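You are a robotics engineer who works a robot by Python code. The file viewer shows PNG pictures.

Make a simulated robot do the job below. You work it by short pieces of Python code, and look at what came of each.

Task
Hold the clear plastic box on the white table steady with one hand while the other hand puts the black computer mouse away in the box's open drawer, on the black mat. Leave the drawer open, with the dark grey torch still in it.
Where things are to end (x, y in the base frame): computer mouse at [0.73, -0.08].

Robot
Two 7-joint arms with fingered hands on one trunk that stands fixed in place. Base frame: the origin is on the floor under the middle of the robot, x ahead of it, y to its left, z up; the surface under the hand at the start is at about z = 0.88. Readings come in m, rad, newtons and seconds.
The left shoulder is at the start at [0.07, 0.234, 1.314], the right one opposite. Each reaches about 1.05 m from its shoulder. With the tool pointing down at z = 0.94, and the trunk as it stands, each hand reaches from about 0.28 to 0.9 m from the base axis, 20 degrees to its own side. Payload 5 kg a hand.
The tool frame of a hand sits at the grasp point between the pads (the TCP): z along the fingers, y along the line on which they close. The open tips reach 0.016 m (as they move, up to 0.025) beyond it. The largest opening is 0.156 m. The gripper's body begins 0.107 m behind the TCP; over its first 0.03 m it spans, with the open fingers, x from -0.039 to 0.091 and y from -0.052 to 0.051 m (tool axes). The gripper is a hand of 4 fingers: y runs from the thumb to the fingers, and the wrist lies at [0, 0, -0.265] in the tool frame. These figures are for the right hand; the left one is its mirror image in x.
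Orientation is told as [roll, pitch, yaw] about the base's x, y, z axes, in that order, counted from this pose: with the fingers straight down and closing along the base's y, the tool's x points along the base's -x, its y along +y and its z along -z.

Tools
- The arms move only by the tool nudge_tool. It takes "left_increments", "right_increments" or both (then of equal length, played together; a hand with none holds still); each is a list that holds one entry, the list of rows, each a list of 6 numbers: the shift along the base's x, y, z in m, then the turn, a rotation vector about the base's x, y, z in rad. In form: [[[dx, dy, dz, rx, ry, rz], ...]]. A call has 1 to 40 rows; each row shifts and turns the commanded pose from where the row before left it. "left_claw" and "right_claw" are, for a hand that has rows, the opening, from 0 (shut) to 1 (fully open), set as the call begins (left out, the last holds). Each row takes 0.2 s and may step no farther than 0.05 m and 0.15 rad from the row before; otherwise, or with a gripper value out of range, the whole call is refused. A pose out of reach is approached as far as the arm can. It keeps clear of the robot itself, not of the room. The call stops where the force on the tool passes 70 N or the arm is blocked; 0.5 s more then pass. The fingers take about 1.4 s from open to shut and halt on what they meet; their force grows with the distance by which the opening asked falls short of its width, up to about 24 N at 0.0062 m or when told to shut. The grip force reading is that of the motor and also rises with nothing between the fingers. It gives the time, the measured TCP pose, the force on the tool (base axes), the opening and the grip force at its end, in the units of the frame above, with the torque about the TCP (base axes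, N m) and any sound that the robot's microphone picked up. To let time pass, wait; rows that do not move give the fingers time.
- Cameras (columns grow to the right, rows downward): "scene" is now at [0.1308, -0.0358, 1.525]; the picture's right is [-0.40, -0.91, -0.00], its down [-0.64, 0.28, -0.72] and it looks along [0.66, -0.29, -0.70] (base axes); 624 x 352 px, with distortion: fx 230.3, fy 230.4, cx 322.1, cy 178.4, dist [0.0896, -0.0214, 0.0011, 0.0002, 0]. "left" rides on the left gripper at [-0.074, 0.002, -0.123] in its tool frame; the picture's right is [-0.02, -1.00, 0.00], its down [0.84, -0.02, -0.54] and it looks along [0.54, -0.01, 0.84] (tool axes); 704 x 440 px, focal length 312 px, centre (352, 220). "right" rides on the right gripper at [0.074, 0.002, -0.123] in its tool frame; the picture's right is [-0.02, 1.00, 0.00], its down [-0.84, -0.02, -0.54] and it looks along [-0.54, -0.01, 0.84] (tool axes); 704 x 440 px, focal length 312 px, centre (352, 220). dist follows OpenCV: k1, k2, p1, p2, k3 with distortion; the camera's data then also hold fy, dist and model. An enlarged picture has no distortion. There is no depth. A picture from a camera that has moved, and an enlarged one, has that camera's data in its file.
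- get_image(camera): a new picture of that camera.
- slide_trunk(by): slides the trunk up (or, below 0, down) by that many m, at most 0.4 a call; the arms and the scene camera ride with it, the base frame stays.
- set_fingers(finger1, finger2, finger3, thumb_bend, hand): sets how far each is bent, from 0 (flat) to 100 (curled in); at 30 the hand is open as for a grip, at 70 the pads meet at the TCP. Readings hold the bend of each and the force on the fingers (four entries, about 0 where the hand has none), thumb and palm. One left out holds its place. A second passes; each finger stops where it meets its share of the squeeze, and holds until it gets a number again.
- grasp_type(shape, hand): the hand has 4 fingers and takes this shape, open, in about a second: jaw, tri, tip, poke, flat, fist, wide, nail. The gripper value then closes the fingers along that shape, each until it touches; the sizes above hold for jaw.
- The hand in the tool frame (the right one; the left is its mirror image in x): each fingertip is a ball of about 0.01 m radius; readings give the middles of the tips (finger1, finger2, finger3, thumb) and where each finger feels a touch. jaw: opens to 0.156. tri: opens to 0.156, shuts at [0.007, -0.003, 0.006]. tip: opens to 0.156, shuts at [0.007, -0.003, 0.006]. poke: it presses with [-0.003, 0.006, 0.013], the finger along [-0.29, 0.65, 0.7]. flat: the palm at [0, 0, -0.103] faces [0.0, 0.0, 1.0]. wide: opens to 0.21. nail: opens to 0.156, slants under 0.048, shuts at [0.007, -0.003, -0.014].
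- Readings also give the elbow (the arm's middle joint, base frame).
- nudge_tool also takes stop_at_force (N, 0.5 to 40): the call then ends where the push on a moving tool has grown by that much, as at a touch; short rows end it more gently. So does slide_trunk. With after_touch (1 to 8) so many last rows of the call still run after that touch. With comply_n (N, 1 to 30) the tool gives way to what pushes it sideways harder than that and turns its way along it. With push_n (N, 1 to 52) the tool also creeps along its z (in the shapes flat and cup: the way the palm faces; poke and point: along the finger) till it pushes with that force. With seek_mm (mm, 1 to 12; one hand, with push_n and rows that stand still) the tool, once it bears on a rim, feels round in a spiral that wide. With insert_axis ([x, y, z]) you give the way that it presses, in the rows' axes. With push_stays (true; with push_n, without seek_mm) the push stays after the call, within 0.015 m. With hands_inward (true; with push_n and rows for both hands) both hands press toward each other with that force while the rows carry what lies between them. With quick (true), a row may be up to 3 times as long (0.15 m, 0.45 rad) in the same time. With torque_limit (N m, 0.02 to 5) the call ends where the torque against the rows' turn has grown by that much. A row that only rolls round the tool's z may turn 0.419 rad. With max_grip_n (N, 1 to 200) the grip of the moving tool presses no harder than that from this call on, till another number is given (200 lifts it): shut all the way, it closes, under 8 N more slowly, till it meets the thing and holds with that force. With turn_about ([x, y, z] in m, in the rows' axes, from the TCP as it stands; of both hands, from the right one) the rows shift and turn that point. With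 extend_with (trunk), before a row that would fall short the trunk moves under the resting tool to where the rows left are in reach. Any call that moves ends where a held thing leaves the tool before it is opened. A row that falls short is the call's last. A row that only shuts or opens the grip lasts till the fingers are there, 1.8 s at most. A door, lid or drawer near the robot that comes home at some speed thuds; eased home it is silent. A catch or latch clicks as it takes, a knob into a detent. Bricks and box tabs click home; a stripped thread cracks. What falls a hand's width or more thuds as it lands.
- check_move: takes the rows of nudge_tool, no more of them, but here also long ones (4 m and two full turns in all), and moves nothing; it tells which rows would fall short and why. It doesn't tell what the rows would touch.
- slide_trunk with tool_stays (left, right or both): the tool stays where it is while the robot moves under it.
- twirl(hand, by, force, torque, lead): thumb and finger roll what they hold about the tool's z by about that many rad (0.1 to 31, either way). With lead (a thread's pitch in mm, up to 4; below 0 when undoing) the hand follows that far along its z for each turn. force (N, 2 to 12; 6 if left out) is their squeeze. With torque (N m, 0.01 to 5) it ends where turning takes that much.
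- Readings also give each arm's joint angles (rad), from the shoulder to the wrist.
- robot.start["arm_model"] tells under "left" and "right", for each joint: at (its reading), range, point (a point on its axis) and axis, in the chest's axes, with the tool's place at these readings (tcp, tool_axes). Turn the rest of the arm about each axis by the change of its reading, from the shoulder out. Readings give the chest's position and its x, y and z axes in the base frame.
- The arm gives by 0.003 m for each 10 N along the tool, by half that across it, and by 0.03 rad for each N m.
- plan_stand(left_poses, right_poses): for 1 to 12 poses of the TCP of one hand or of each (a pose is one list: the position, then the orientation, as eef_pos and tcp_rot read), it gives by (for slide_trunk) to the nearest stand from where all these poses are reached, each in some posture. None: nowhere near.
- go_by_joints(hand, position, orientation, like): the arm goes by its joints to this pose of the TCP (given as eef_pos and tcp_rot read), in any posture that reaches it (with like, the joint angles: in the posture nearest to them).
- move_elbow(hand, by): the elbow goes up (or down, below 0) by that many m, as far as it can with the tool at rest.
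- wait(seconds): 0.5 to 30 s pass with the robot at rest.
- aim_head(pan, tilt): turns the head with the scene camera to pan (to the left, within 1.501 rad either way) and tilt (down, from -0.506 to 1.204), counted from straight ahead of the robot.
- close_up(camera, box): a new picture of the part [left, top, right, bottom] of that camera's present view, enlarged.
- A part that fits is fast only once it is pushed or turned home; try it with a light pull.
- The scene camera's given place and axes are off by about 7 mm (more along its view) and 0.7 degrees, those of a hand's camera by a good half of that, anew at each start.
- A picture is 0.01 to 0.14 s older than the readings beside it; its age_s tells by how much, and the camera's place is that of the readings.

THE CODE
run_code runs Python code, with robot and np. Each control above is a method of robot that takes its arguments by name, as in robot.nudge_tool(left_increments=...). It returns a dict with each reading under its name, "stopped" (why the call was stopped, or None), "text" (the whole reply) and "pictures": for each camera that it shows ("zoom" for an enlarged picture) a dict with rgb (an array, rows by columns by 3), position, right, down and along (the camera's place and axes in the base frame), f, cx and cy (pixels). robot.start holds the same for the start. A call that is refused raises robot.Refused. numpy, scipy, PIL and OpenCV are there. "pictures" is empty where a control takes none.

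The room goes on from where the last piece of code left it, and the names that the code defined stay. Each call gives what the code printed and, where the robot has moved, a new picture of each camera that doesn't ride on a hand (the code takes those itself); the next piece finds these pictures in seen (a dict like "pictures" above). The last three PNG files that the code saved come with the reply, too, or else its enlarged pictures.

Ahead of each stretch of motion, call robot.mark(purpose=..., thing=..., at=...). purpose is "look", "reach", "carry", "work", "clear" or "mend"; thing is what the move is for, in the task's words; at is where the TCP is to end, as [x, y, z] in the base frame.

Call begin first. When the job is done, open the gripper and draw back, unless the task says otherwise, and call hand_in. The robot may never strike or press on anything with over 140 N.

Request:
begin()

```text
The code runs in /workdir/runs/start0.
time: 0.0
left_eef_pos: [0.615, 0.0506, 1.1061]
left_tcp_rot: [-0.001, 0.0, -0.001]
left_ft_force: [-0.6, 0.0, -0.2]
left_moment: [-0.02, 0.02, -0.02]
left_gripper_width: 0.1557
left_grip_force: 0.1
left_shape: jaw
left_bend: [30.0, 30.0, 30.0, 30.0]
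left_finger forces: [0.0, 0.0, 0.1, 0.0, 0.0, 0.1]
left_fingertips: [[-0.0222, 0.0877, 0.0061], [0.0222, 0.0878, 0.0057], [0.0215, -0.0877, 0.0066], [-0.0216, -0.0877, 0.0062]]
left_joint angles: [1.398, 0.553, -1.211, 1.487, -1.744, 1.822, -0.684]
left_elbow: [0.3838, 0.3878, 1.2696]
right_eef_pos: [0.6125, -0.4134, 1.0951]
right_tcp_rot: [-0.001, 0.001, 0.0]
right_ft_force: [0.1, -0.2, 0.3]
right_moment: [0.0, -0.01, 0.0]
right_gripper_width: 0.1558
right_grip_force: 0.1
right_shape: jaw
right_bend: [30.0, 30.0, 30.0, 30.0]
right_finger forces: [0.1, 0.1, 0.0, 0.0, 0.0, 0.0]
right_fingertips: [[0.0221, 0.0872, 0.0062], [-0.022, 0.086, 0.0061], [-0.0219, -0.0876, 0.0073], [0.0217, -0.0871, 0.0063]]
right_joint angles: [1.068, 1.157, -0.815, 1.501, -1.794, 1.84, 1.81]
right_elbow: [0.2241, -0.5456, 1.2577]
trunk travel left (down, up): [-0.7, 0.24]
chest position: [0.0001, -0.0009, 1.3137]
chest axes: [[1.0, 0.0, -0.0002], [0.0, 1.0, 0.0001], [0.0002, -0.0001, 1.0]]
head pan, tilt: [-0.415, 0.768]
at 0 s; pictures: scene
```

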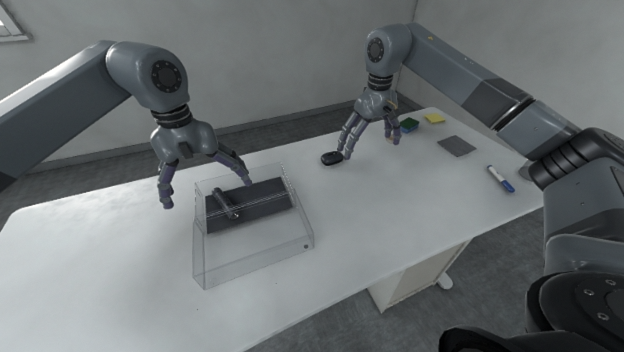

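```python
from PIL import Image
import cv2, json
print(robot.start.keys())
S=robot.start['pictures']['scene']
print({k:v for k,v in S.items() if k!='rgb'})
z1=robot.close_up(camera='scene',box=[170,140,340,300])['pictures']['zoom']
print({k:v for k,v in z1.items() if k!='rgb'})
Image.fromarray(z1['rgb']).save('z1.png')
L0=robot.get_image(camera='left')['pictures']['left']
R0=robot.get_image(camera='right')['pictures']['right']
Image.fromarray(L0['rgb']).save('L0.png');Image.fromarray(R0['rgb']).save('R0.png')
for p in (L0,R0): print({k:v for k,v in p.items() if k!='rgb'})
```

```text
dict_keys(['stopped', 'text', 'time', 'left_eef_pos', 'left_tcp_rot', 'left_ft_force', 'left_moment', 'left_gripper_width', 'left_grip_force', 'left_shape', 'left_bend', 'left_finger forces', 'left_fingertips', 'left_joint angles', 'left_elbow', 'right_eef_pos', 'right_tcp_rot', 'right_ft_force', 'right_moment', 'right_gripper_width', 'right_grip_force', 'right_shape', 'right_bend', 'right_finger forces', 'right_fingertips', 'right_joint angles', 'right_elbow', 'trunk travel left (down, up)', 'chest position', 'chest axes', 'head pan, tilt', 'pictures', 'arm_model'])
{'position': array([ 0.1308, -0.0358,  1.525 ]), 'right': array([-4.037e-01, -9.149e-01, -1.000e-04]), 'down': array([-0.6362,  0.2808, -0.7186]), 'along': array([ 0.6575, -0.2901, -0.6954]), 'f': 230.3, 'cx': 322.1, 'cy': 178.4, 'fy': 230.4, 'dist': array([ 0.0896, -0.0214,  0.0011,  0.0002,  0.    ]), 'model': 'radial', 'age_s': 0.091}
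{'position': array([ 0.1308, -0.0358,  1.525 ]), 'right': array([-4.037e-01, -9.149e-01, -1.000e-04]), 'down': array([-0.6362,  0.2808, -0.7186]), 'along': array([ 0.6575, -0.2901, -0.6954]), 'f': 513.9, 'cx': 456.1, 'cy': 85.4, 'age_s': 0.091}
{'position': array([0.6891, 0.0543, 1.2283]), 'right': array([ 2.460e-02, -9.997e-01, -5.000e-04]), 'down': array([-0.839 , -0.0209,  0.5436]), 'along': array([-0.5435, -0.013 , -0.8393]), 'f': 311.6, 'cx': 352.0, 'cy': 220.0, 'age_s': 0.079}
{'position': array([ 0.5402, -0.4129,  1.2195]), 'right': array([ 2.390e-02,  9.997e-01, -2.000e-04]), 'down': array([ 0.839 , -0.0199,  0.5438]), 'along': array([ 0.5436, -0.0131, -0.8393]), 'f': 311.6, 'cx': 352.0, 'cy': 220.0, 'age_s': 0.079}
at 0 s; pictures: z1.png, L0.png, R0.png
```

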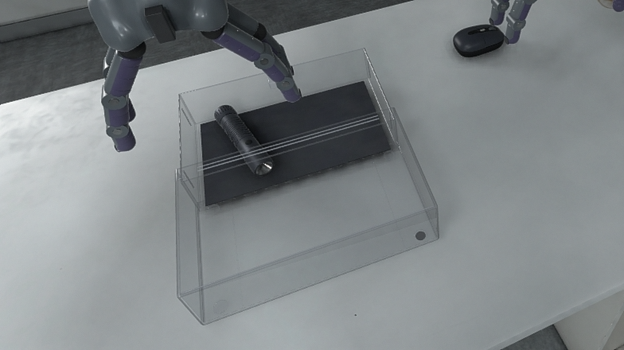

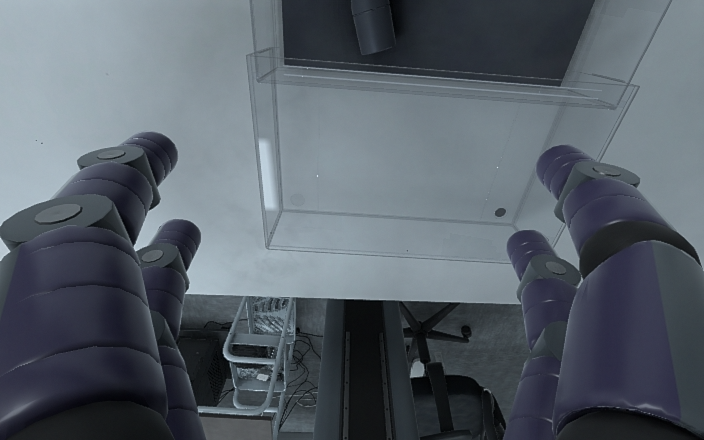

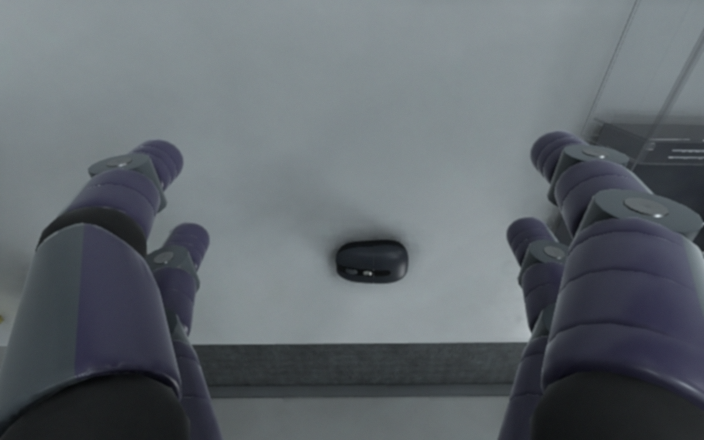

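```python
def zoom(cam,box,name):
    z=robot.close_up(camera=cam,box=box)['pictures']['zoom']
    Image.fromarray(z['rgb']).save(name+'.png'); return z
zm=zoom('scene',[305,140,365,180],'zm')
zr=zoom('right',[312,220,432,300],'zr')
zb=zoom('scene',[180,150,330,240],'zb')
for z in (zm,zr,zb): print(z['rgb'].shape,z['f'],z['cx'],z['cy'])
```

```text
(350, 624, 3) 2023.5 199.3 336.3
(440, 704, 3) 1714.0 242.0 0.0
(350, 624, 3) 901.3 566.5 110.9
at 0 s; pictures: zm.png, zr.png, zb.png
```

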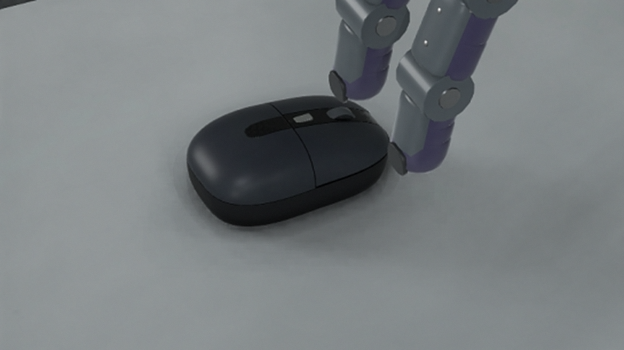

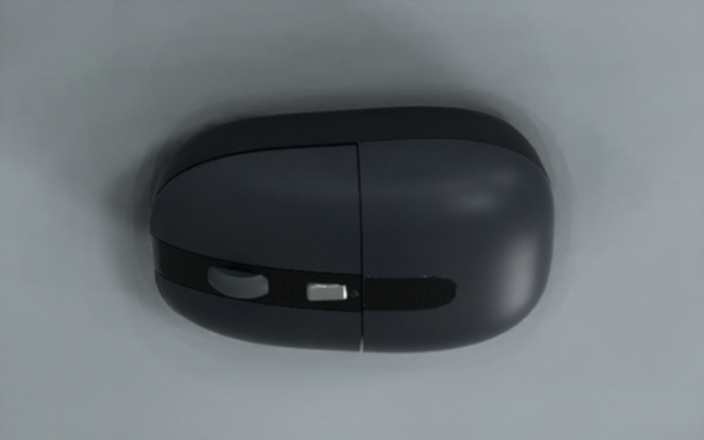

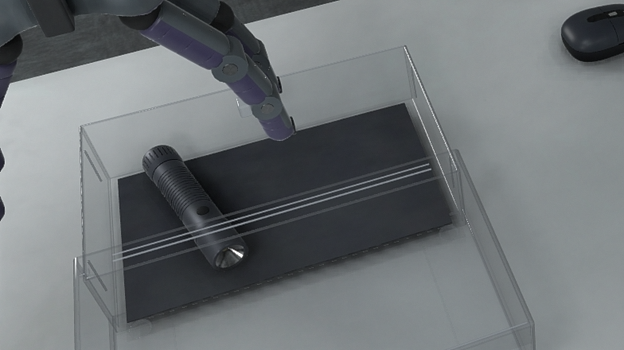

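```python
def ray(p,u,v):
    if 'dist' in p and p['dist'] is not None and np.any(p['dist']):
        K=np.array([[p['f'],0,p['cx']],[0,p.get('fy',p['f']),p['cy']],[0,0,1]])
        x,y=cv2.undistortPoints(np.array([[[u,v]]],float),K,np.array(p['dist']))[0,0]
    else:
        x=(u-p['cx'])/p['f'];y=(v-p['cy'])/p['f']
    d=p['along']+x*p['right']+y*p['down']
    return np.array(p['position']),d/np.linalg.norm(d)
def onz(p,u,v,z):
    o,d=ray(p,u,v); return o+d*(z-o[2])/d[2]
def tri(*obs):
    A=np.zeros((3,3));b=np.zeros(3);rs=[]
    for p,u,v in obs:
        o,d=ray(p,u,v);M=np.eye(3)-np.outer(d,d);A+=M;b+=M@o;rs.append((o,M))
    x=np.linalg.solve(A,b)
    return x.round(4),[round(float(np.linalg.norm(M@(x-o))),4) for o,M in rs]
def proj(p,X):
    d=np.array(X)-p['position'];z=d@p['along']
    return np.array([p['cx']+p['f']*(d@p['right'])/z,p['cy']+p['f']*(d@p['down'])/z])
print('btn',tri((zm,303,118),(zr,327,292)))
print('wheel',tri((zm,340,111),(zr,238,285)))
print('seam near',tri((zm,315,187),(zr,357,144)))
print('strip end',tri((zm,245,131),(zr,457,291)))
zl1=zoom('left',[230,0,450,137],'zl1')
zl2=zoom('left',[480,0,700,137],'zl2')
zb2=zoom('scene',[180,200,330,295],'zb2')
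```

```text
btn (array([ 0.8249, -0.3987,  0.9139]), [0.0025, 0.0025])
wheel (array([ 0.8259, -0.4199,  0.9104]), [0.0029, 0.0029])
seam near (array([ 0.7933, -0.3907,  0.8971]), [0.0025, 0.0025])
strip end (array([ 0.8246, -0.3676,  0.9154]), [0.0029, 0.0029])
at 0 s; pictures: zl1.png, zl2.png, zb2.png
```

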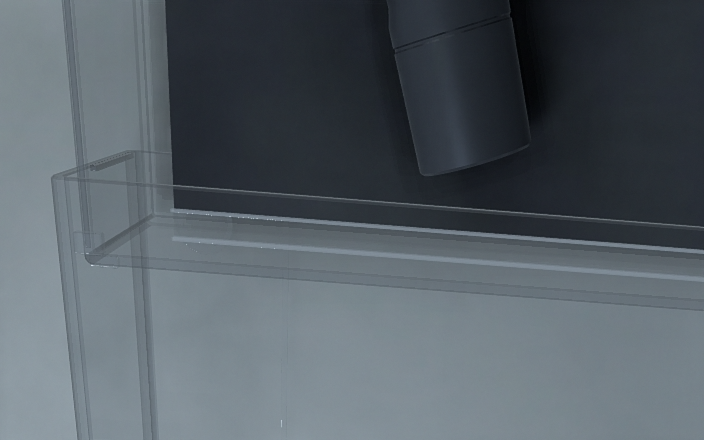

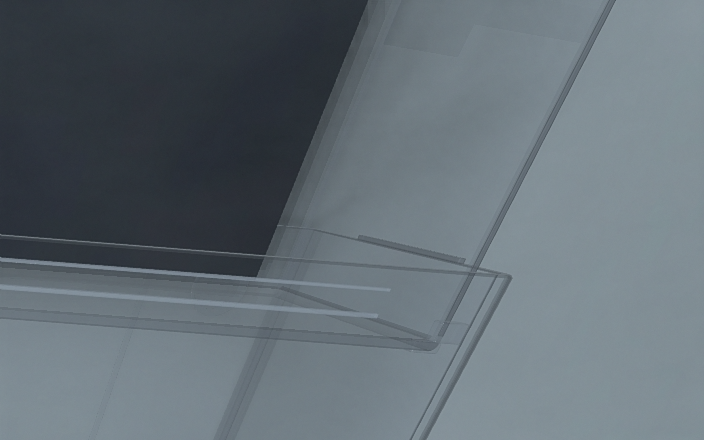

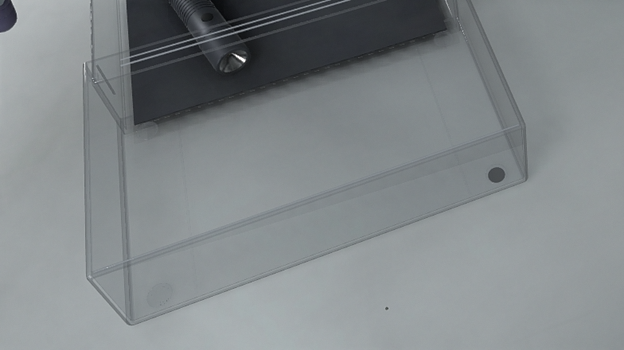

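```python
print('FLtop',tri((zb,75,258),(zl1,52,177)))
print('FRtop',tri((zb,457,150),(zl2,512,276)))
print('BLtop',tri((zb2,87,277),(L0,267,249)))
print('BLbot',tri((zb2,131,324),(L0,281,210)))
print('foot',tri((zb2,496,174),(L0,500,212)))
print('matBL',tri((zb,127,322),(zl1,174,210)))
print('torch head',tri((zb,231,256),(zl1,476,165)))
for nm,(u,v) in dict(BRtop=(524,124),BLtop=(87,277)).items(): print(nm,[onz(zb2,u,v,z).round(3) for z in (0.95,0.96,0.97)])
for nm,(u,v) in dict(BRbot=(527,180),BLbot=(131,324)).items(): print(nm,[onz(zb2,u,v,z).round(3) for z in (0.875,0.88,0.885)])
for nm,(u,v) in dict(dFLtop=(81,126),dFRtop=(406,46)).items(): print(nm,[onz(zb,u,v,z).round(3) for z in (0.94,0.95,0.96,0.97)])
for nm,(u,v) in dict(matFL=(118,179),matFR=(404,103),matBL=(127,322),matBR=(452,222)).items(): print(nm,[onz(zb,u,v,z).round(3) for z in (0.885,0.89,0.895)])
for nm,(u,v) in dict(ttail=(158,157),thead=(231,256)).items(): print(nm,[onz(zb,u,v,z).round(3) for z in (0.9,0.905,0.91)])
zr2=zoom('right',[540,0,704,200],'zr2')
zb3=zoom('scene',[260,155,320,215],'zb3')
zb4=zoom('scene',[185,165,265,235],'zb4')
```

```text
FLtop (array([0.6636, 0.1365, 0.9646]), [0.0031, 0.0031])
FRtop (array([ 0.6499, -0.1647,  0.9718]), [0.0023, 0.0023])
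BLtop (array([0.4783, 0.1433, 0.9646]), [0.0026, 0.0026])
BLbot (array([0.4791, 0.1428, 0.8843]), [0.0019, 0.0019])
foot (array([ 0.4845, -0.1391,  0.8864]), [0.0017, 0.0017])
matBL (array([0.6482, 0.1232, 0.891 ]), [0.0037, 0.0037])
torch head (array([0.664 , 0.0332, 0.9129]), [0.0033, 0.0033])
BRtop [array([ 0.48 , -0.162,  0.95 ]), array([ 0.473, -0.16 ,  0.96 ]), array([ 0.467, -0.158,  0.97 ])]
BLtop [array([0.488, 0.151, 0.95 ]), array([0.482, 0.148, 0.96 ]), array([0.475, 0.144, 0.97 ])]
BRbot [array([ 0.475, -0.161,  0.875]), array([ 0.472, -0.16 ,  0.88 ]), array([ 0.469, -0.159,  0.885])]
BLbot [array([0.484, 0.147, 0.875]), array([0.482, 0.146, 0.88 ]), array([0.479, 0.145, 0.885])]
dFLtop [array([0.846, 0.136, 0.94 ]), array([0.833, 0.133, 0.95 ]), array([0.821, 0.13 , 0.96 ]), array([0.809, 0.127, 0.97 ])]
dFRtop [array([ 0.835, -0.17 ,  0.94 ]), array([ 0.823, -0.167,  0.95 ]), array([ 0.811, -0.165,  0.96 ]), array([ 0.799, -0.163,  0.97 ])]
matFL [array([0.823, 0.123, 0.885]), array([0.817, 0.122, 0.89 ]), array([0.812, 0.121, 0.895])]
matFR [array([ 0.814, -0.154,  0.885]), array([ 0.809, -0.153,  0.89 ]), array([ 0.804, -0.152,  0.895])]
matBL [array([0.653, 0.129, 0.885]), array([0.649, 0.127, 0.89 ]), array([0.645, 0.126, 0.895])]
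matBR [array([ 0.645, -0.149,  0.885]), array([ 0.641, -0.149,  0.89 ]), array([ 0.637, -0.148,  0.895])]
ttail [array([0.821, 0.083, 0.9  ]), array([0.815, 0.082, 0.905]), array([0.809, 0.081, 0.91 ])]
thead [array([0.674, 0.038, 0.9  ]), array([0.67 , 0.037, 0.905]), array([0.666, 0.037, 0.91 ])]
at 0 s; pictures: zr2.png, zb3.png, zb4.png
```

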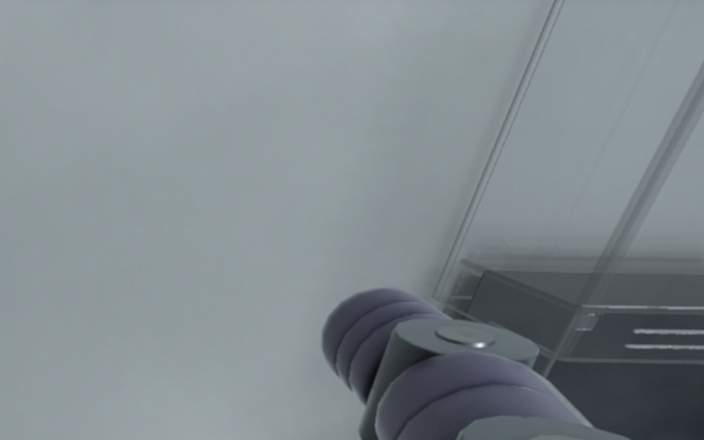

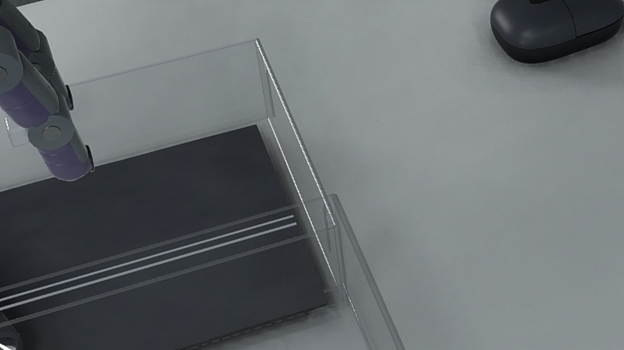

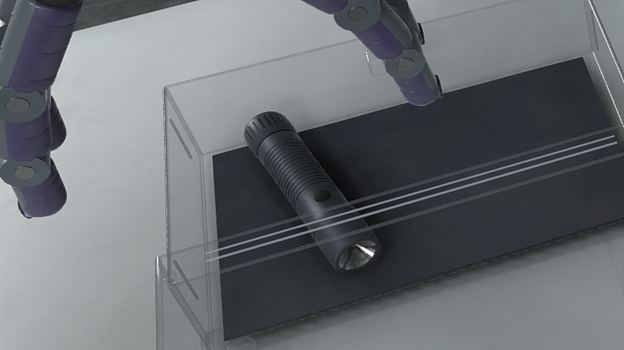

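```python
am=robot.start['arm_model']
for s in ('left','right'):
    print(s); 
    m=am[s]
    print(json.dumps(m,default=lambda a:np.round(a,4).tolist()))
for z in (0.895,0.9):
    print(z,'ends',onz(zr,151,225,z).round(4),onz(zr,554,225,z).round(4))
print('near base',onz(zr,400,107,0.882).round(4),'far',onz(zr,400,352,0.905).round(4))
print('center line',[onz(zr,u,v,z).round(4) for u,v,z in((155,258,0.9),(238,285,0.91),(327,292,0.913),(457,291,0.914))])
R=np.array(robot.start['right_eef_pos'])
for yaw in (np.pi/2,-np.pi/2):
    a=np.array([0.822,-0.39,0.99])-R
    rows=[[*a,0,0,yaw],[0,0,-0.08,0,0,0],[0,0,0.12,0,0,0],[-0.09,0.31,0,0,0,0],[0,0,-0.11,0,0,0]]
    print(yaw,robot.check_move(right_increments=[rows])['text'])
    print(robot.plan_stand(right_poses=[[0.822,-0.39,0.91,0,0,yaw],[0.73,-0.08,0.92,0,0,yaw],[0.822,-0.39,1.03,0,0,yaw]])['text'])
```

```text
left
{"at": [1.39853, 0.5524, -1.21196, 1.48737, -1.74428, 1.82212, -0.68417], "range": [[-1.15192, 2.96706], [-0.40143, 2.56563], [-2.56563, 2.56563], [0.03491, 2.51327], [-2.86234, 2.86234], [-2.00713, 2.00713], [-3.00197, 3.00197]], "point": [[0.0698, 0.1572, 0.0001], [0.0698, 0.2338, 0.0001], [0.1582, 0.2891, -0.0153], [0.3823, 0.392, -0.0426], [0.4911, 0.3099, -0.0144], [0.6144, 0.0513, 0.0571], [0.6144, 0.0513, 0.0021]], "axis": [[0.0, -1.0, 0.0001], [0.1713, 0.0001, 0.9852], [-0.8387, -0.5247, 0.1459], [0.0212, -0.2991, -0.954], [-0.6122, 0.7505, -0.2489], [0.7749, 0.6321, 0.0], [-0.0001, 0.0002, 1.0]], "slides": [false, false, false, false, false, false, false], "tcp": [0.6145, 0.0512, -0.2075], "tool_axes": [[-1.0, -0.0001, -0.0001], [-0.0001, 1.0, -0.0002], [0.0001, -0.0002, -1.0]]}
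right
{"at": [1.06901, 1.15663, -0.81542, 1.50029, -1.7935, 1.84028, 1.80956], "range": [[-1.15192, 2.96706], [-0.40143, 2.56563], [-2.56563, 2.56563], [0.03491, 2.51327], [-2.86234, 2.86234], [-2.00713, 2.00713], [-3.00197, 3.00197]], "point": [[0.0698, -0.1568, 0.0001], [0.0698, -0.2334, 0.0001], [0.107, -0.3299, -0.0203], [0.2238, -0.5455, -0.0586], [0.3599, -0.5453, -0.0296], [0.613, -0.4139, 0.0469], [0.613, -0.4139, -0.0081]], "axis": [[0.0, -1.0, 0.0001], [-0.4808, -0.0001, -0.8768], [0.3529, -0.9155, -0.1934], [-0.2002, -0.2758, 0.9401], [0.9366, 0.2279, 0.2663], [-0.2363, 0.9717, -0.0002], [0.0, -0.0002, -1.0]], "slides": [false, false, false, false, false, false, false], "tcp": [0.613, -0.414, -0.2177], "tool_axes": [[-1.0, 0.0002, 0.0], [0.0002, 1.0, -0.0002], [0.0, -0.0002, -1.0]]}
0.895 ends [ 0.8159 -0.442   0.895 ] [ 0.8183 -0.3426  0.895 ]
0.9 ends [ 0.8117 -0.4415  0.9   ] [ 0.814  -0.3437  0.9   ]
near base [ 0.7909 -0.3803  0.882 ] far [ 0.8506 -0.3805  0.905 ]
center line [array([ 0.8223, -0.4411,  0.9   ]), array([ 0.8225, -0.4206,  0.91  ]), array([ 0.8225, -0.3993,  0.913 ]), array([ 0.822 , -0.3684,  0.914 ])]
1.5707963267948966 every row is in reach
right fingertips at the last pose, as now bent (base frame): [[0.646, -0.103, 0.915], [0.646, -0.059, 0.915], [0.82, -0.059, 0.915], [0.82, -0.103, 0.915]]
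by: None
-1.5707963267948966 right hand would fall short: row 4, 5 (row 4: joint 5, 7 at its end (1 is at the shoulder); short by 0.254 m and 0.017 rad; the last pose is in reach with the trunk moved by -0.05 m; with extend_with the robot looks for a place from which the rows are in reach)
right fingertips at the last pose, as now bent (base frame): [[0.82, -0.059, 0.915], [0.82, -0.103, 0.915], [0.646, -0.103, 0.915], [0.646, -0.059, 0.915]]
by: None
at 0 s; pictures: scene
```

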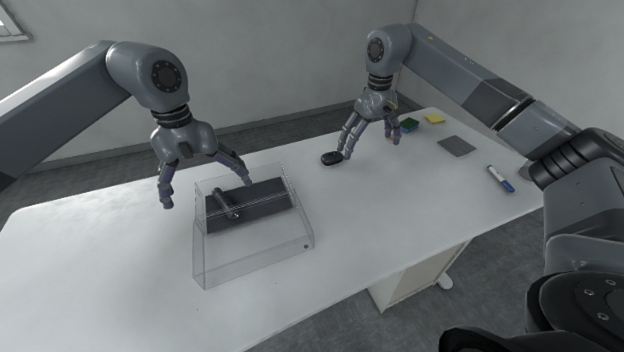

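```python
from scipy.spatial.transform import Rotation as Rot, Slerp
def Rrpy(r): return Rot.from_euler('xyz',r)
cmd={'left':[np.array(robot.start['left_eef_pos'],float),Rrpy(robot.start['left_tcp_rot'])],
     'right':[np.array(robot.start['right_eef_pos'],float),Rrpy(robot.start['right_tcp_rot'])]}
def ease(n,a=0.3):
    t=(np.arange(n)+.5)/n
    v=np.minimum(1,np.minimum(t,1-t)/a+0.08); s=np.concatenate([[0],np.cumsum(v)]); return s/s[-1]
def mkrows(P,Rs):
    return [[*map(float,P[i+1]-P[i]),*map(float,(Rs[i+1]*Rs[i].inv()).as_rotvec())] for i in range(len(P)-1)]
def line(p0,R0,p1,R1,n,a=0.3):
    s=ease(n,a); P=[p0+(np.array(p1)-p0)*k for k in s]
    rv=(R1*R0.inv()).as_rotvec(); Rs=[Rot.from_rotvec(rv*k)*R0 for k in s]
    return mkrows(P,Rs)
def show(r,keys=('eef_pos','tcp_rot','ft_force','gripper_width','grip_force','finger forces','joint angles')):
    print('t',r['time'],'stopped',r['stopped'],'chest',r.get('chest position'))
    for s in('left','right'):
        print(s,{k:np.round(r[s+'_'+k],4).tolist() for k in keys if s+'_'+k in r})
Rg=Rot.from_rotvec([0,-np.radians(4),0])*Rot.from_rotvec([0,0,np.pi/2])
print(Rg.as_euler('xyz'))
print(robot.plan_stand(right_poses=[[0.821,-0.392,0.91,*Rg.as_euler('xyz')]])['text'])
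hovR=np.array([0.816,-0.392,0.985]); hovL=np.array([0.56,0.06,1.005])
rr=line(*cmd['right'],hovR,Rg,15,0.25); ll=line(*cmd['left'],hovL,Rot.identity(),15,0.25)
print(np.linalg.norm(np.array(rr)[:,3:],axis=1).max(),np.linalg.norm(np.array(rr)[:,:3],axis=1).max())
z6=[0]*6
ex=[[0.005,0,-0.077,0,0,0],[-0.01,0,0.11,0,0,0],[-0.08,0.312,0,0,0,-0.04],[0,0,-0.10,0,0,0]]
print(robot.check_move(left_increments=[ll+[z6]*4],right_increments=[rr+ex])['text'])
```

```text
[-6.98131701e-02 -2.22044605e-16  1.57079633e+00]
by: None
0.13232443619243478 0.019559112817741645
every row is in reach
left fingertips at the last pose, as now bent (base frame): [[0.582, 0.149, 0.999], [0.538, 0.149, 0.999], [0.538, -0.027, 0.999], [0.582, -0.027, 0.999]]
right fingertips at the last pose, as now bent (base frame): [[0.644, -0.099, 0.907], [0.646, -0.055, 0.907], [0.82, -0.062, 0.919], [0.818, -0.106, 0.919]]
at 0 s; pictures: scene
```

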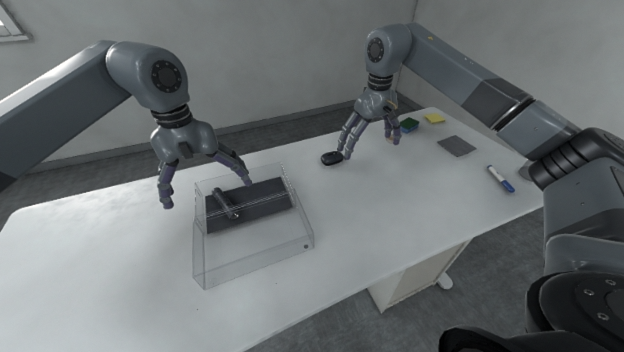

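```python
for x in (0.76,0.78,0.80,0.81,0.82):
    print(x,robot.plan_stand(right_poses=[[x,-0.392,0.91,*Rg.as_euler('xyz')]])['text'])
for dx in (0.01,0.02,0.03,0.04,0.06):
    print(dx,robot.check_move(right_increments=[rr+[[0.005+dx,0,-0.077,0,0,0]]])['text'].split('\n')[0])
```

```text
0.76 by: -0.1
0.78 by: -0.1
0.8 by: -0.1
0.81 by: -0.1
0.82 by: None
0.01 every row is in reach
0.02 every row is in reach
0.03 right hand would fall short: row 16 (row 16: joint 4 at its end (1 is at the shoulder); short by 0.021 m and 0.0 rad; the last pose is in reach with the trunk moved by -0.05 m; with extend_with the robot looks for a place from which the rows are in reach)
0.04 right hand would fall short: row 16 (row 16: joint 4 at its end (1 is at the shoulder); short by 0.036 m and 0.0 rad; no clear posture reaches the last pose from here; it does with the tool turned by [0.0, -0.524, 0.0] rad about the base axes; with extend_with the robot looks for a place from which the rows are in reach)
0.06 right hand would fall short: row 16 (row 16: the arm is stretched; short by 0.057 m and 0.0 rad; no clear posture reaches the last pose from here; it does with the tool turned by [0.0, -0.524, 0.0] rad about the base axes; with extend_with the robot looks for a place from which the rows are in reach)
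at 0 s; pictures: scene
```

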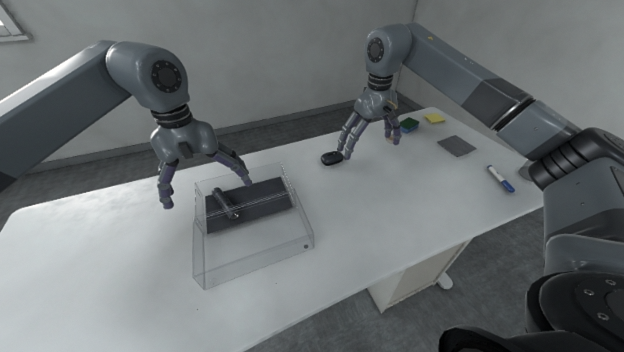

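```python
Rg=Rot.from_rotvec([0,-np.radians(5),0])*Rot.from_rotvec([0,0,np.pi/2])
hovR=np.array([0.815,-0.392,0.985])
rr=line(*cmd['right'],hovR,Rg,15,0.25)
robot.mark(purpose='reach',thing='clear plastic box (left hand) and black computer mouse (right hand)',at=hovR.tolist())
r=robot.nudge_tool(left_increments=[ll],right_increments=[rr],left_claw=0.5,right_claw=0.58)
cmd['left']=[hovL.copy(),Rot.identity()];cmd['right']=[hovR.copy(),Rg]
print(r['text'])
R1=robot.get_image(camera='right')['pictures']['right'];L1=robot.get_image(camera='left')['pictures']['left']
Image.fromarray(R1['rgb']).save('R1.png');Image.fromarray(L1['rgb']).save('L1.png')
```

```text
time: 3.5
left_eef_pos: [0.5589, 0.0616, 1.0045]
left_tcp_rot: [-0.001, 0.0, -0.001]
left_ft_force: [-0.4, -0.1, 0.1]
left_moment: [-0.03, 0.04, -0.01]
left_gripper_width: 0.0782
left_grip_force: 0.1
left_shape: jaw
left_bend: [50.0, 50.0, 50.0, 50.0]
left_finger forces: [0.0, 0.1, 0.1, 0.1, 0.1, 0.1]
left_fingertips: [[-0.022, 0.0481, 0.0065], [0.0221, 0.0479, 0.0068], [0.0225, -0.0482, 0.006], [-0.022, -0.049, 0.0065]]
left_joint angles: [1.244, 0.675, -1.276, 1.7, -1.812, 1.686, -0.597]
left_elbow: [0.3521, 0.4278, 1.2271]
right_eef_pos: [0.8161, -0.393, 0.9863]
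right_tcp_rot: [-0.082, -0.001, 1.567]
right_ft_force: [-0.1, 0.1, 0.3]
right_moment: [-0.05, 0.02, 0.0]
right_gripper_width: 0.0895
right_grip_force: 0.0
right_shape: jaw
right_bend: [47.0, 47.0, 47.0, 47.0]
right_finger forces: [0.0, 0.1, 0.0, 0.0, 0.0, 0.0]
right_fingertips: [[0.0224, 0.0546, 0.0063], [-0.0222, 0.0548, 0.0058], [-0.0218, -0.0555, 0.0057], [0.0226, -0.054, 0.0061]]
right_joint angles: [1.295, 0.6, -1.011, 0.62, -2.021, 1.527, -0.051]
right_elbow: [0.3707, -0.4075, 1.2502]
left joints allow a turn about the tool's z of: [2.443, -3.665]
right joints allow a turn about the tool's z of: [2.967, -2.967]
trunk travel left (down, up): [-0.7, 0.24]
chest position: [0.0003, -0.0004, 1.3137]
chest axes: [[1.0, 0.0, -0.0003], [0.0, 1.0, -0.0003], [0.0003, 0.0003, 1.0]]
head pan, tilt: [-0.415, 0.768]
at 4 s; pictures: scene, R1.png, L1.png
```

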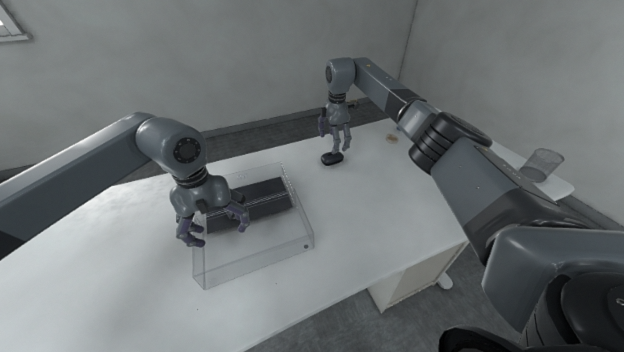

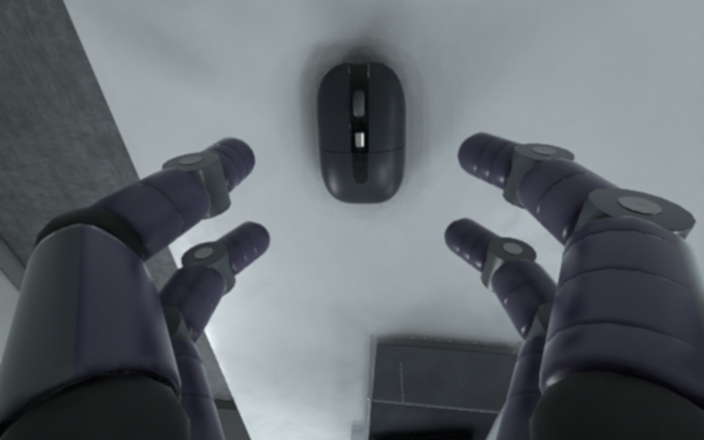

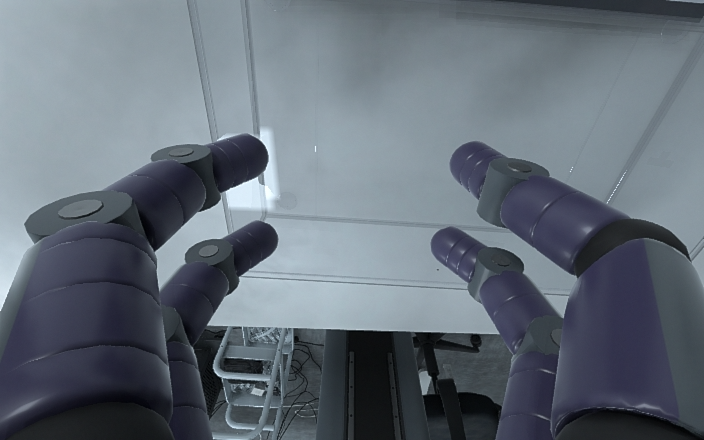

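```python
zh=zoom('scene',[160,165,270,255],'zh')
zm1=zoom('scene',[295,100,375,175],'zm1')
zr1=zoom('right',[242,50,482,215],'zr1')
print({k:v for k,v in zr1.items() if k!='rgb'})
```

```text
{'position': array([ 0.8038, -0.4679,  1.1093]), 'right': array([-0.9963,  0.0282, -0.0813]), 'down': array([-0.0208,  0.8377,  0.5457]), 'along': array([ 0.0835,  0.5453, -0.834 ]), 'f': 831.0, 'cx': 325.3, 'cy': 453.3, 'age_s': 0.084}
at 4 s; pictures: zh.png, zm1.png, zr1.png
```

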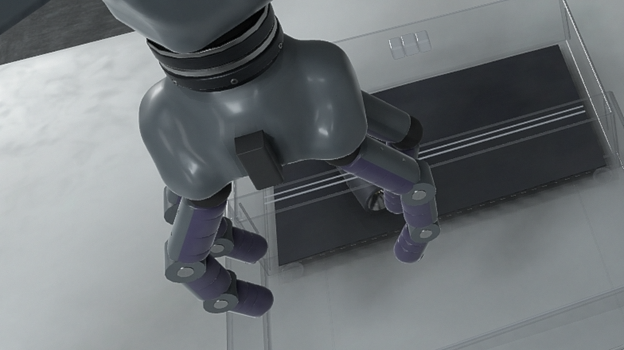

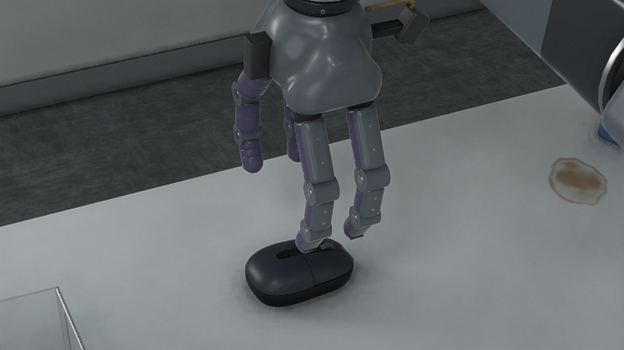

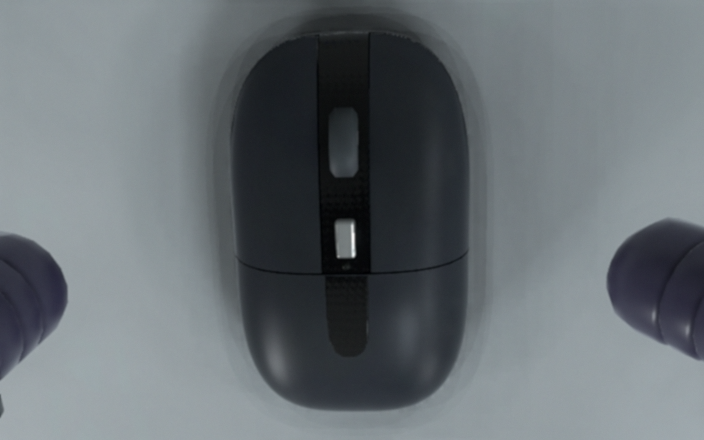

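```python
print('btn',tri((zr1,346,239),(zr,327,292)),tri((zr1,346,239),(zr,327,292),(zm,303,118)))
print('wheel',tri((zr1,344,142),(zr,238,285)))
print('seam near',tri((zr1,468,251),(zr,357,144)))
print('strip end',tri((zr1,348,356),(zr,457,291)))
for z in (0.895,0.9):
    print(z,'sides',onz(zr1,236,250,z).round(4),onz(zr1,469,250,z).round(4),'ends',onz(zr1,345,31,z).round(4),onz(zr1,352,410,z).round(4))
def onplane(p,u,v,X0,n):
    o,d=ray(p,u,v); return o+d*((X0-o)@n)/(d@n)
T0=np.array([[-1,0,0],[0,1,0],[0,0,-1.]])
def toolR(rpy): return Rrpy(rpy).as_matrix()@T0
pl=np.array(r['left_eef_pos']);Ml=toolR(r['left_tcp_rot'])
pr=np.array(r['right_eef_pos']);Mr=toolR(r['right_tcp_rot'])
for nm,(u,v) in dict(Lpip=(186,271),Ldip=(221,303),Rpip=(420,195),Rdip=(427,233)).items():
    print('scene',nm,(Ml.T@(onplane(zh,u,v,pl+Ml[:,0]*0.034,Ml[:,0])-pl)).round(4))
for nm,(u,v,off) in dict(Lpip=(80,209,.035),Ldip=(180,153,.034),Rdip=(521,167,.034),Ltip=(246,155,.022),Rtip=(472,163,.022)).items():
    print('Lcam',nm,(Ml.T@(onplane(L1,u,v,pl-Ml[:,0]*off,Ml[:,0])-pl)).round(4))
for nm,(u,v,off) in dict(Rpip=(640,205,.035),Ldip=(188,160,.034),Rdip=(543,150,.034),Ltip=(233,160,.022),Rtip=(480,155,.022)).items():
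    print('Rcam',nm,(Mr.T@(onplane(R1,u,v,pr+Mr[:,0]*off,Mr[:,0])-pr)).round(4))
p0=np.array(robot.start['right_eef_pos']);M0=toolR(robot.start['right_tcp_rot'])
for nm,(u,v,off) in dict(Rpip=(645,207,.035),Ldip=(117,163,.034),Rdip=(597,154,.034)).items():
    print('Rcam open',nm,(M0.T@(onplane(R0,u,v,p0+M0[:,0]*off,M0[:,0])-p0)).round(4))
```

```text
btn (array([ 0.817 , -0.4013,  0.9177]), [0.0019, 0.0019]) (array([ 0.8193, -0.3994,  0.9174]), [0.0045, 0.0006, 0.005])
wheel (array([ 0.8173, -0.4224,  0.9146]), [0.0021, 0.0021])
seam near (array([ 0.7866, -0.3931,  0.901 ]), [0.0013, 0.0013])
strip end (array([ 0.817 , -0.3706,  0.9179]), [0.0019, 0.0019])
0.895 sides [ 0.8475 -0.3925  0.895 ] [ 0.7855 -0.3925  0.895 ] ends [ 0.8174 -0.4447  0.895 ] [ 0.8168 -0.3434  0.895 ]
0.9 sides [ 0.8465 -0.3943  0.9   ] [ 0.786  -0.3943  0.9   ] ends [ 0.817  -0.4453  0.9   ] [ 0.8165 -0.3463  0.9   ]
scene Lpip [ 0.034   0.0711 -0.0595]
scene Ldip [ 0.034   0.066  -0.0204]
scene Rpip [ 0.034  -0.0643 -0.06  ]
scene Rdip [ 0.034  -0.06   -0.0214]
Lcam Lpip [-0.035   0.0618 -0.0625]
Lcam Ldip [-0.034   0.057  -0.0246]
Lcam Rdip [-0.034  -0.0544 -0.0295]
Lcam Ltip [-0.022   0.0457  0.0054]
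Lcam Rtip [-0.022  -0.0517  0.0024]
Rcam Rpip [ 0.035   0.0708 -0.0583]
Rcam Ldip [ 0.034  -0.057  -0.0197]
Rcam Rdip [ 0.034   0.0684 -0.0181]
Rcam Ltip [ 0.022  -0.0533  0.0096]
Rcam Rtip [0.022  0.0578 0.0087]
Rcam open Rpip [ 0.035   0.0657 -0.0638]
Rcam open Ldip [ 0.034  -0.0782 -0.0276]
Rcam open Rdip [ 0.034   0.0779 -0.0293]
at 4 s; pictures: none, as the robot has not moved
```

```python
robot.mark(purpose='work',thing='clear plastic box',at=[0.56,0.06,0.982])
r=robot.nudge_tool(left_increments=[[[0,0,-0.005,0,0,0],[0,0,-0.005,0,0,0],[0,0,-0.003,0,0,0],z6,z6,z6]],push_n=8,push_stays=True)
print(r['text'])
```

```text
time: 4.8
left_eef_pos: [0.5585, 0.0599, 0.9834]
left_tcp_rot: [0.001, 0.002, -0.001]
left_ft_force: [-1.1, -0.6, 9.0]
left_mean force: [-0.36, 0.08, 7.52]
left_still pressing with: 8
left_moment: [0.09, 0.07, 0.01]
left_gripper_width: 0.0782
left_grip_force: 0.1
left_shape: jaw
left_bend: [50.0, 50.0, 50.0, 50.0]
left_finger forces: [3.3, 2.1, 3.4, 0.1, 0.0, 0.1]
left_fingertips: [[-0.022, 0.0481, 0.0065], [0.0221, 0.0479, 0.0068], [0.0225, -0.0482, 0.006], [-0.022, -0.049, 0.0065]]
left_touch: [[-0.0234, 0.0489, 0.0174], [0.022, 0.0486, 0.0172], [0.0219, -0.0486, 0.0174], -]
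left_joint angles: [1.22, 0.674, -1.295, 1.689, -1.836, 1.653, -0.604]
left_elbow: [0.3521, 0.4289, 1.223]
right_eef_pos: [0.8141, -0.3938, 0.9846]
right_tcp_rot: [-0.082, -0.001, 1.566]
right_ft_force: [0.1, -0.3, 0.6]
right_mean force: [0.21, 0.18, 0.17]
right_moment: [0.01, -0.01, 0.05]
right_gripper_width: 0.0895
right_grip_force: 0.0
right_shape: jaw
right_bend: [47.0, 47.0, 47.0, 47.0]
right_finger forces: [0.1, 0.1, 0.1, 0.0, 0.0, 0.1]
right_fingertips: [[0.0224, 0.0546, 0.0063], [-0.0222, 0.0548, 0.0058], [-0.0218, -0.0555, 0.0057], [0.0226, -0.054, 0.0061]]
right_joint angles: [1.293, 0.602, -1.011, 0.621, -2.021, 1.527, -0.047]
right_elbow: [0.3696, -0.4091, 1.2489]
left joints allow a turn about the tool's z of: [2.443, -3.665]
trunk travel left (down, up): [-0.7, 0.24]
chest position: [-0.0003, 0.0002, 1.3149]
chest axes: [[1.0, 0.0, 0.0004], [0.0, 1.0, 0.0003], [-0.0004, -0.0003, 1.0]]
head pan, tilt: [-0.415, 0.768]
at 5 s; pictures: scene
```

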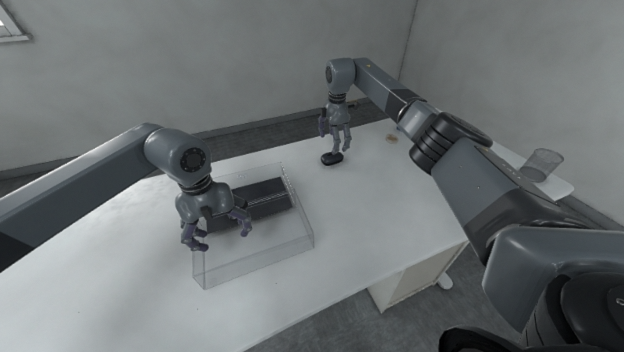

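```python
g=np.array([0.819,-0.3945,0.905])
robot.mark(purpose='reach',thing='black computer mouse',at=g.tolist())
r=robot.nudge_tool(right_increments=[line(*cmd['right'],g,Rg,8,0.45)])
cmd['right']=[g.copy(),Rg]
show(r); print(r.get('left_still pressing with'))
R2=robot.get_image(camera='right')['pictures']['right'];Image.fromarray(R2['rgb']).save('R2.png')
zm2=zoom('scene',[300,130,370,185],'zm2')
```

```text
t 6.7 stopped None chest [-0.0002, 0.0003, 1.3148]
left {'eef_pos': [0.5585, 0.0595, 0.9836], 'tcp_rot': [-0.001, 0.002, -0.001], 'ft_force': [-1.0, -1.6, 9.6], 'gripper_width': 0.0787, 'grip_force': 0.0, 'finger forces': [2.7, 2.8, 3.6, 0.0, 0.1, 0.0], 'joint angles': [1.22, 0.672, -1.295, 1.689, -1.834, 1.655, -0.602]}
right {'eef_pos': [0.819, -0.3954, 0.9058], 'tcp_rot': [-0.082, -0.002, 1.565], 'ft_force': [-0.4, -0.6, -0.3], 'gripper_width': 0.0895, 'grip_force': 0.0, 'finger forces': [0.0, 0.0, 0.0, 0.1, 0.0, 0.1], 'joint angles': [1.237, 0.515, -1.019, 0.449, -2.023, 1.389, -0.119]}
8
at 7 s; pictures: scene, R2.png, zm2.png
```

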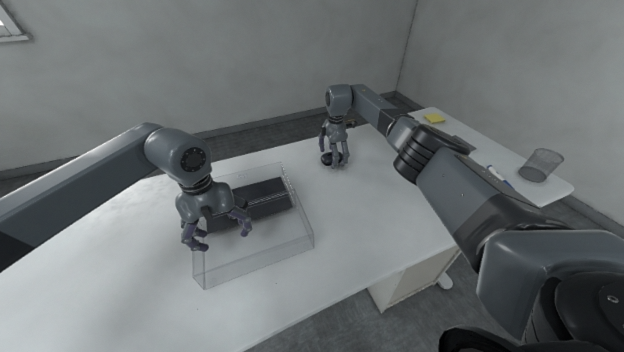

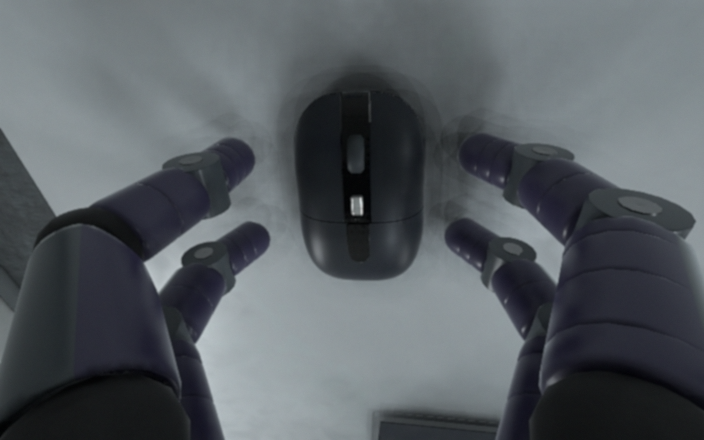

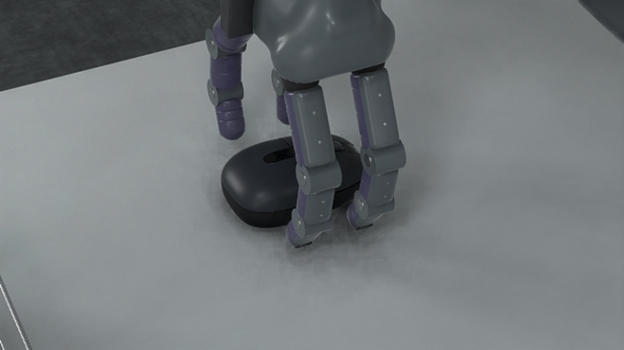

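```python
zr2=zoom('right',[200,75,520,295],'zr2')
print(zr2['f'],zr2['cx'],zr2['cy'])
```

```text
623.3 336.0 290.0
at 7 s; pictures: zr2.png
```

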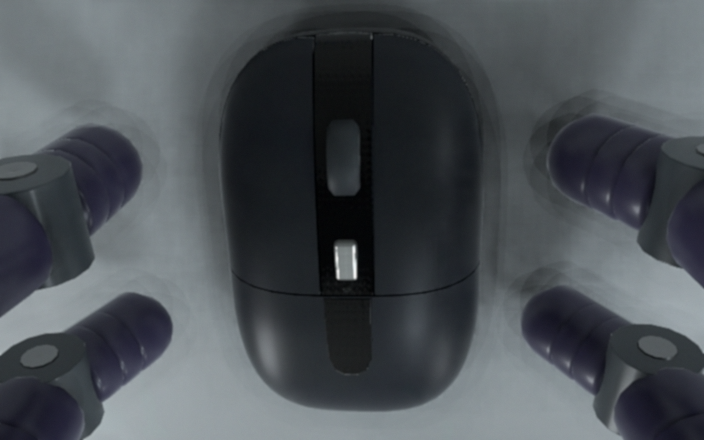

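```python
print('btn',tri((zr1,346,239),(zr2,346,260)),tri((zr,327,292),(zr2,346,260)))
print('seam near',tri((zr1,468,251),(zr2,478,268)),tri((zr,357,144),(zr2,478,268)))
print('seam far',tri((zr1,237,258),(zr2,232,271)))
pr=np.array(r['right_eef_pos']);Mr=toolR(r['right_tcp_rot'])
for t in r['right_fingertips']:
    X=pr+Mr@np.array(t);print(X.round(4),proj(zr2,X).round())
# base line of the mouse's near side in the scene picture
for u,v in ((265,222),(300,213),(345,198)):
    print(onplane(zm,u,v,np.array([0.7935,0,0]),np.array([1.,0,0])).round(4))
print(onplane(zm,315,187,np.array([0.789,0,0]),np.array([1.,0,0])).round(4),onplane(zm,320,207,np.array([0.791,0,0]),np.array([1.,0,0])).round(4))
```

```text
btn (array([ 0.8169, -0.4014,  0.9124]), [0.0001, 0.0001]) (array([ 0.8179, -0.4011,  0.9158]), [0.0022, 0.0022])
seam near (array([ 0.7871, -0.3957,  0.905 ]), [0.0005, 0.0005]) (array([ 0.787 , -0.3924,  0.9008]), [0.0006, 0.0006])
seam far (array([ 0.845 , -0.3939,  0.9054]), [0.0003, 0.0003])
[ 0.765  -0.4175  0.895 ] [587. 160.]
[ 0.765  -0.3729  0.8956] [555. 326.]
[ 0.8749 -0.3739  0.9047] [127. 333.]
[ 0.8732 -0.4183  0.9041] [ 93. 171.]
[ 0.7935 -0.3628  0.8872]
[ 0.7935 -0.3815  0.8864]
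[ 0.7935 -0.4058  0.8876]
[ 0.789  -0.3866  0.9044] [ 0.791  -0.391   0.8889]
at 7 s; pictures: none, as the robot has not moved
```

```python
r=robot.nudge_tool(right_increments=[[z6]],right_claw=0.0,max_grip_n=12)
print(r['text'])
R3=robot.get_image(camera='right')['pictures']['right'];Image.fromarray(R3['rgb']).save('R3.png')
zm3=zoom('scene',[300,130,370,185],'zm3')
```

```text
time: 8.8
left_eef_pos: [0.5585, 0.0594, 0.9837]
left_tcp_rot: [-0.002, 0.0, -0.001]
left_ft_force: [-0.3, -0.3, 9.4]
left_mean force: [-0.65, -0.5, 8.44]
left_still pressing with: 8
left_moment: [-0.07, 0.09, -0.01]
left_gripper_width: 0.079
left_grip_force: 0.0
left_shape: jaw
left_bend: [50.0, 50.0, 50.0, 50.0]
left_finger forces: [2.8, 1.4, 4.6, 0.0, 0.0, 0.0]
left_fingertips: [[-0.0221, 0.0487, 0.0059], [0.0218, 0.0489, 0.0059], [0.022, -0.048, 0.0073], [-0.022, -0.049, 0.0065]]
left_touch: [[-0.0224, 0.0503, 0.0169], [0.0208, 0.0498, 0.0168], [0.0217, -0.0516, 0.0174], -]
left_joint angles: [1.218, 0.674, -1.293, 1.689, -1.833, 1.651, -0.604]
left_elbow: [0.3515, 0.4285, 1.2204]
right_eef_pos: [0.82, -0.396, 0.9049]
right_tcp_rot: [-0.084, -0.001, 1.567]
right_ft_force: [-0.9, 0.6, -0.4]
right_mean force: [-0.07, 0.08, 0.16]
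right_moment: [0.01, -0.01, -0.02]
right_gripper_width: 0.0534
right_grip_force: 11.5
right_shape: jaw
right_bend: [56.0, 56.0, 57.0, 57.0]
right_finger forces: [9.7, 10.3, 8.8, 0.0, 9.4, 0.0]
right_fingertips: [[0.0222, 0.0359, 0.0053], [-0.0223, 0.0371, 0.0063], [-0.022, -0.0355, 0.006], [0.0222, -0.0352, 0.0066]]
right_touch: [[0.0217, 0.0294, 0.0042], [-0.0222, 0.0307, 0.0047], [-0.0221, -0.0304, 0.0076], [0.0203, -0.0289, 0.0087]]
right_joint angles: [1.237, 0.517, -1.019, 0.454, -2.023, 1.389, -0.119]
right_elbow: [0.3742, -0.383, 1.2269]
right joints allow a turn about the tool's z of: [3.142, -2.793]
trunk travel left (down, up): [-0.7, 0.24]
chest position: [-0.0004, 0.0002, 1.3148]
chest axes: [[1.0, 0.0, 0.0006], [0.0, 1.0, 0.0002], [-0.0006, -0.0002, 1.0]]
head pan, tilt: [-0.415, 0.768]
heard: pop
at 9 s; pictures: scene, R3.png, zm3.png
```

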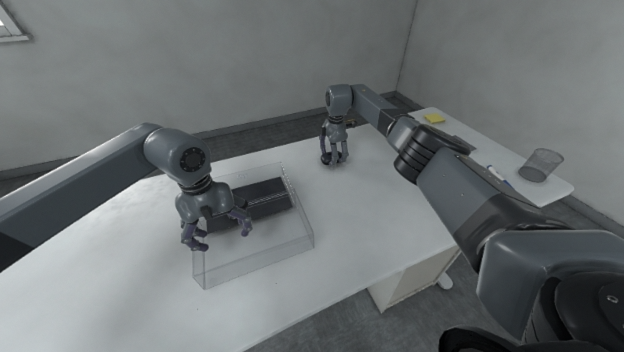

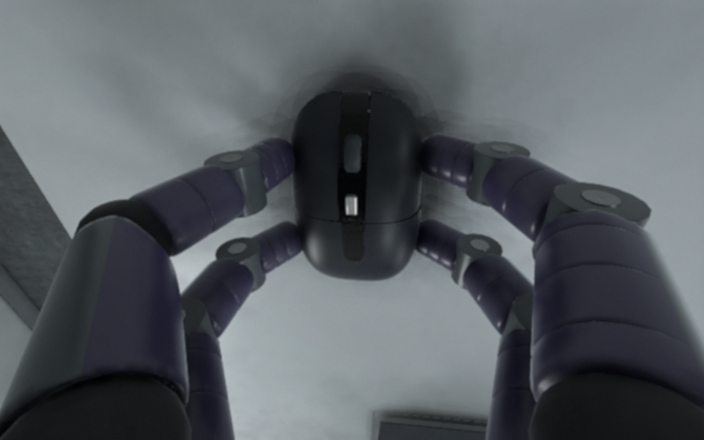

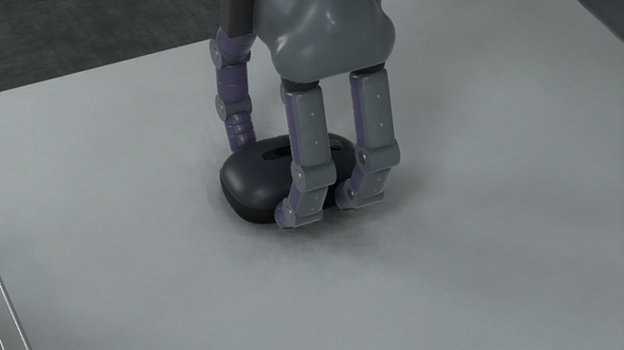

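```python
zr3=zoom('right',[200,75,520,295],'zr3')
zm4=zoom('scene',[305,140,365,180],'zm4')
zb5=zoom('scene',[170,140,340,300],'zb5')
```

```text
at 9 s; pictures: zr3.png, zm4.png, zb5.png
```

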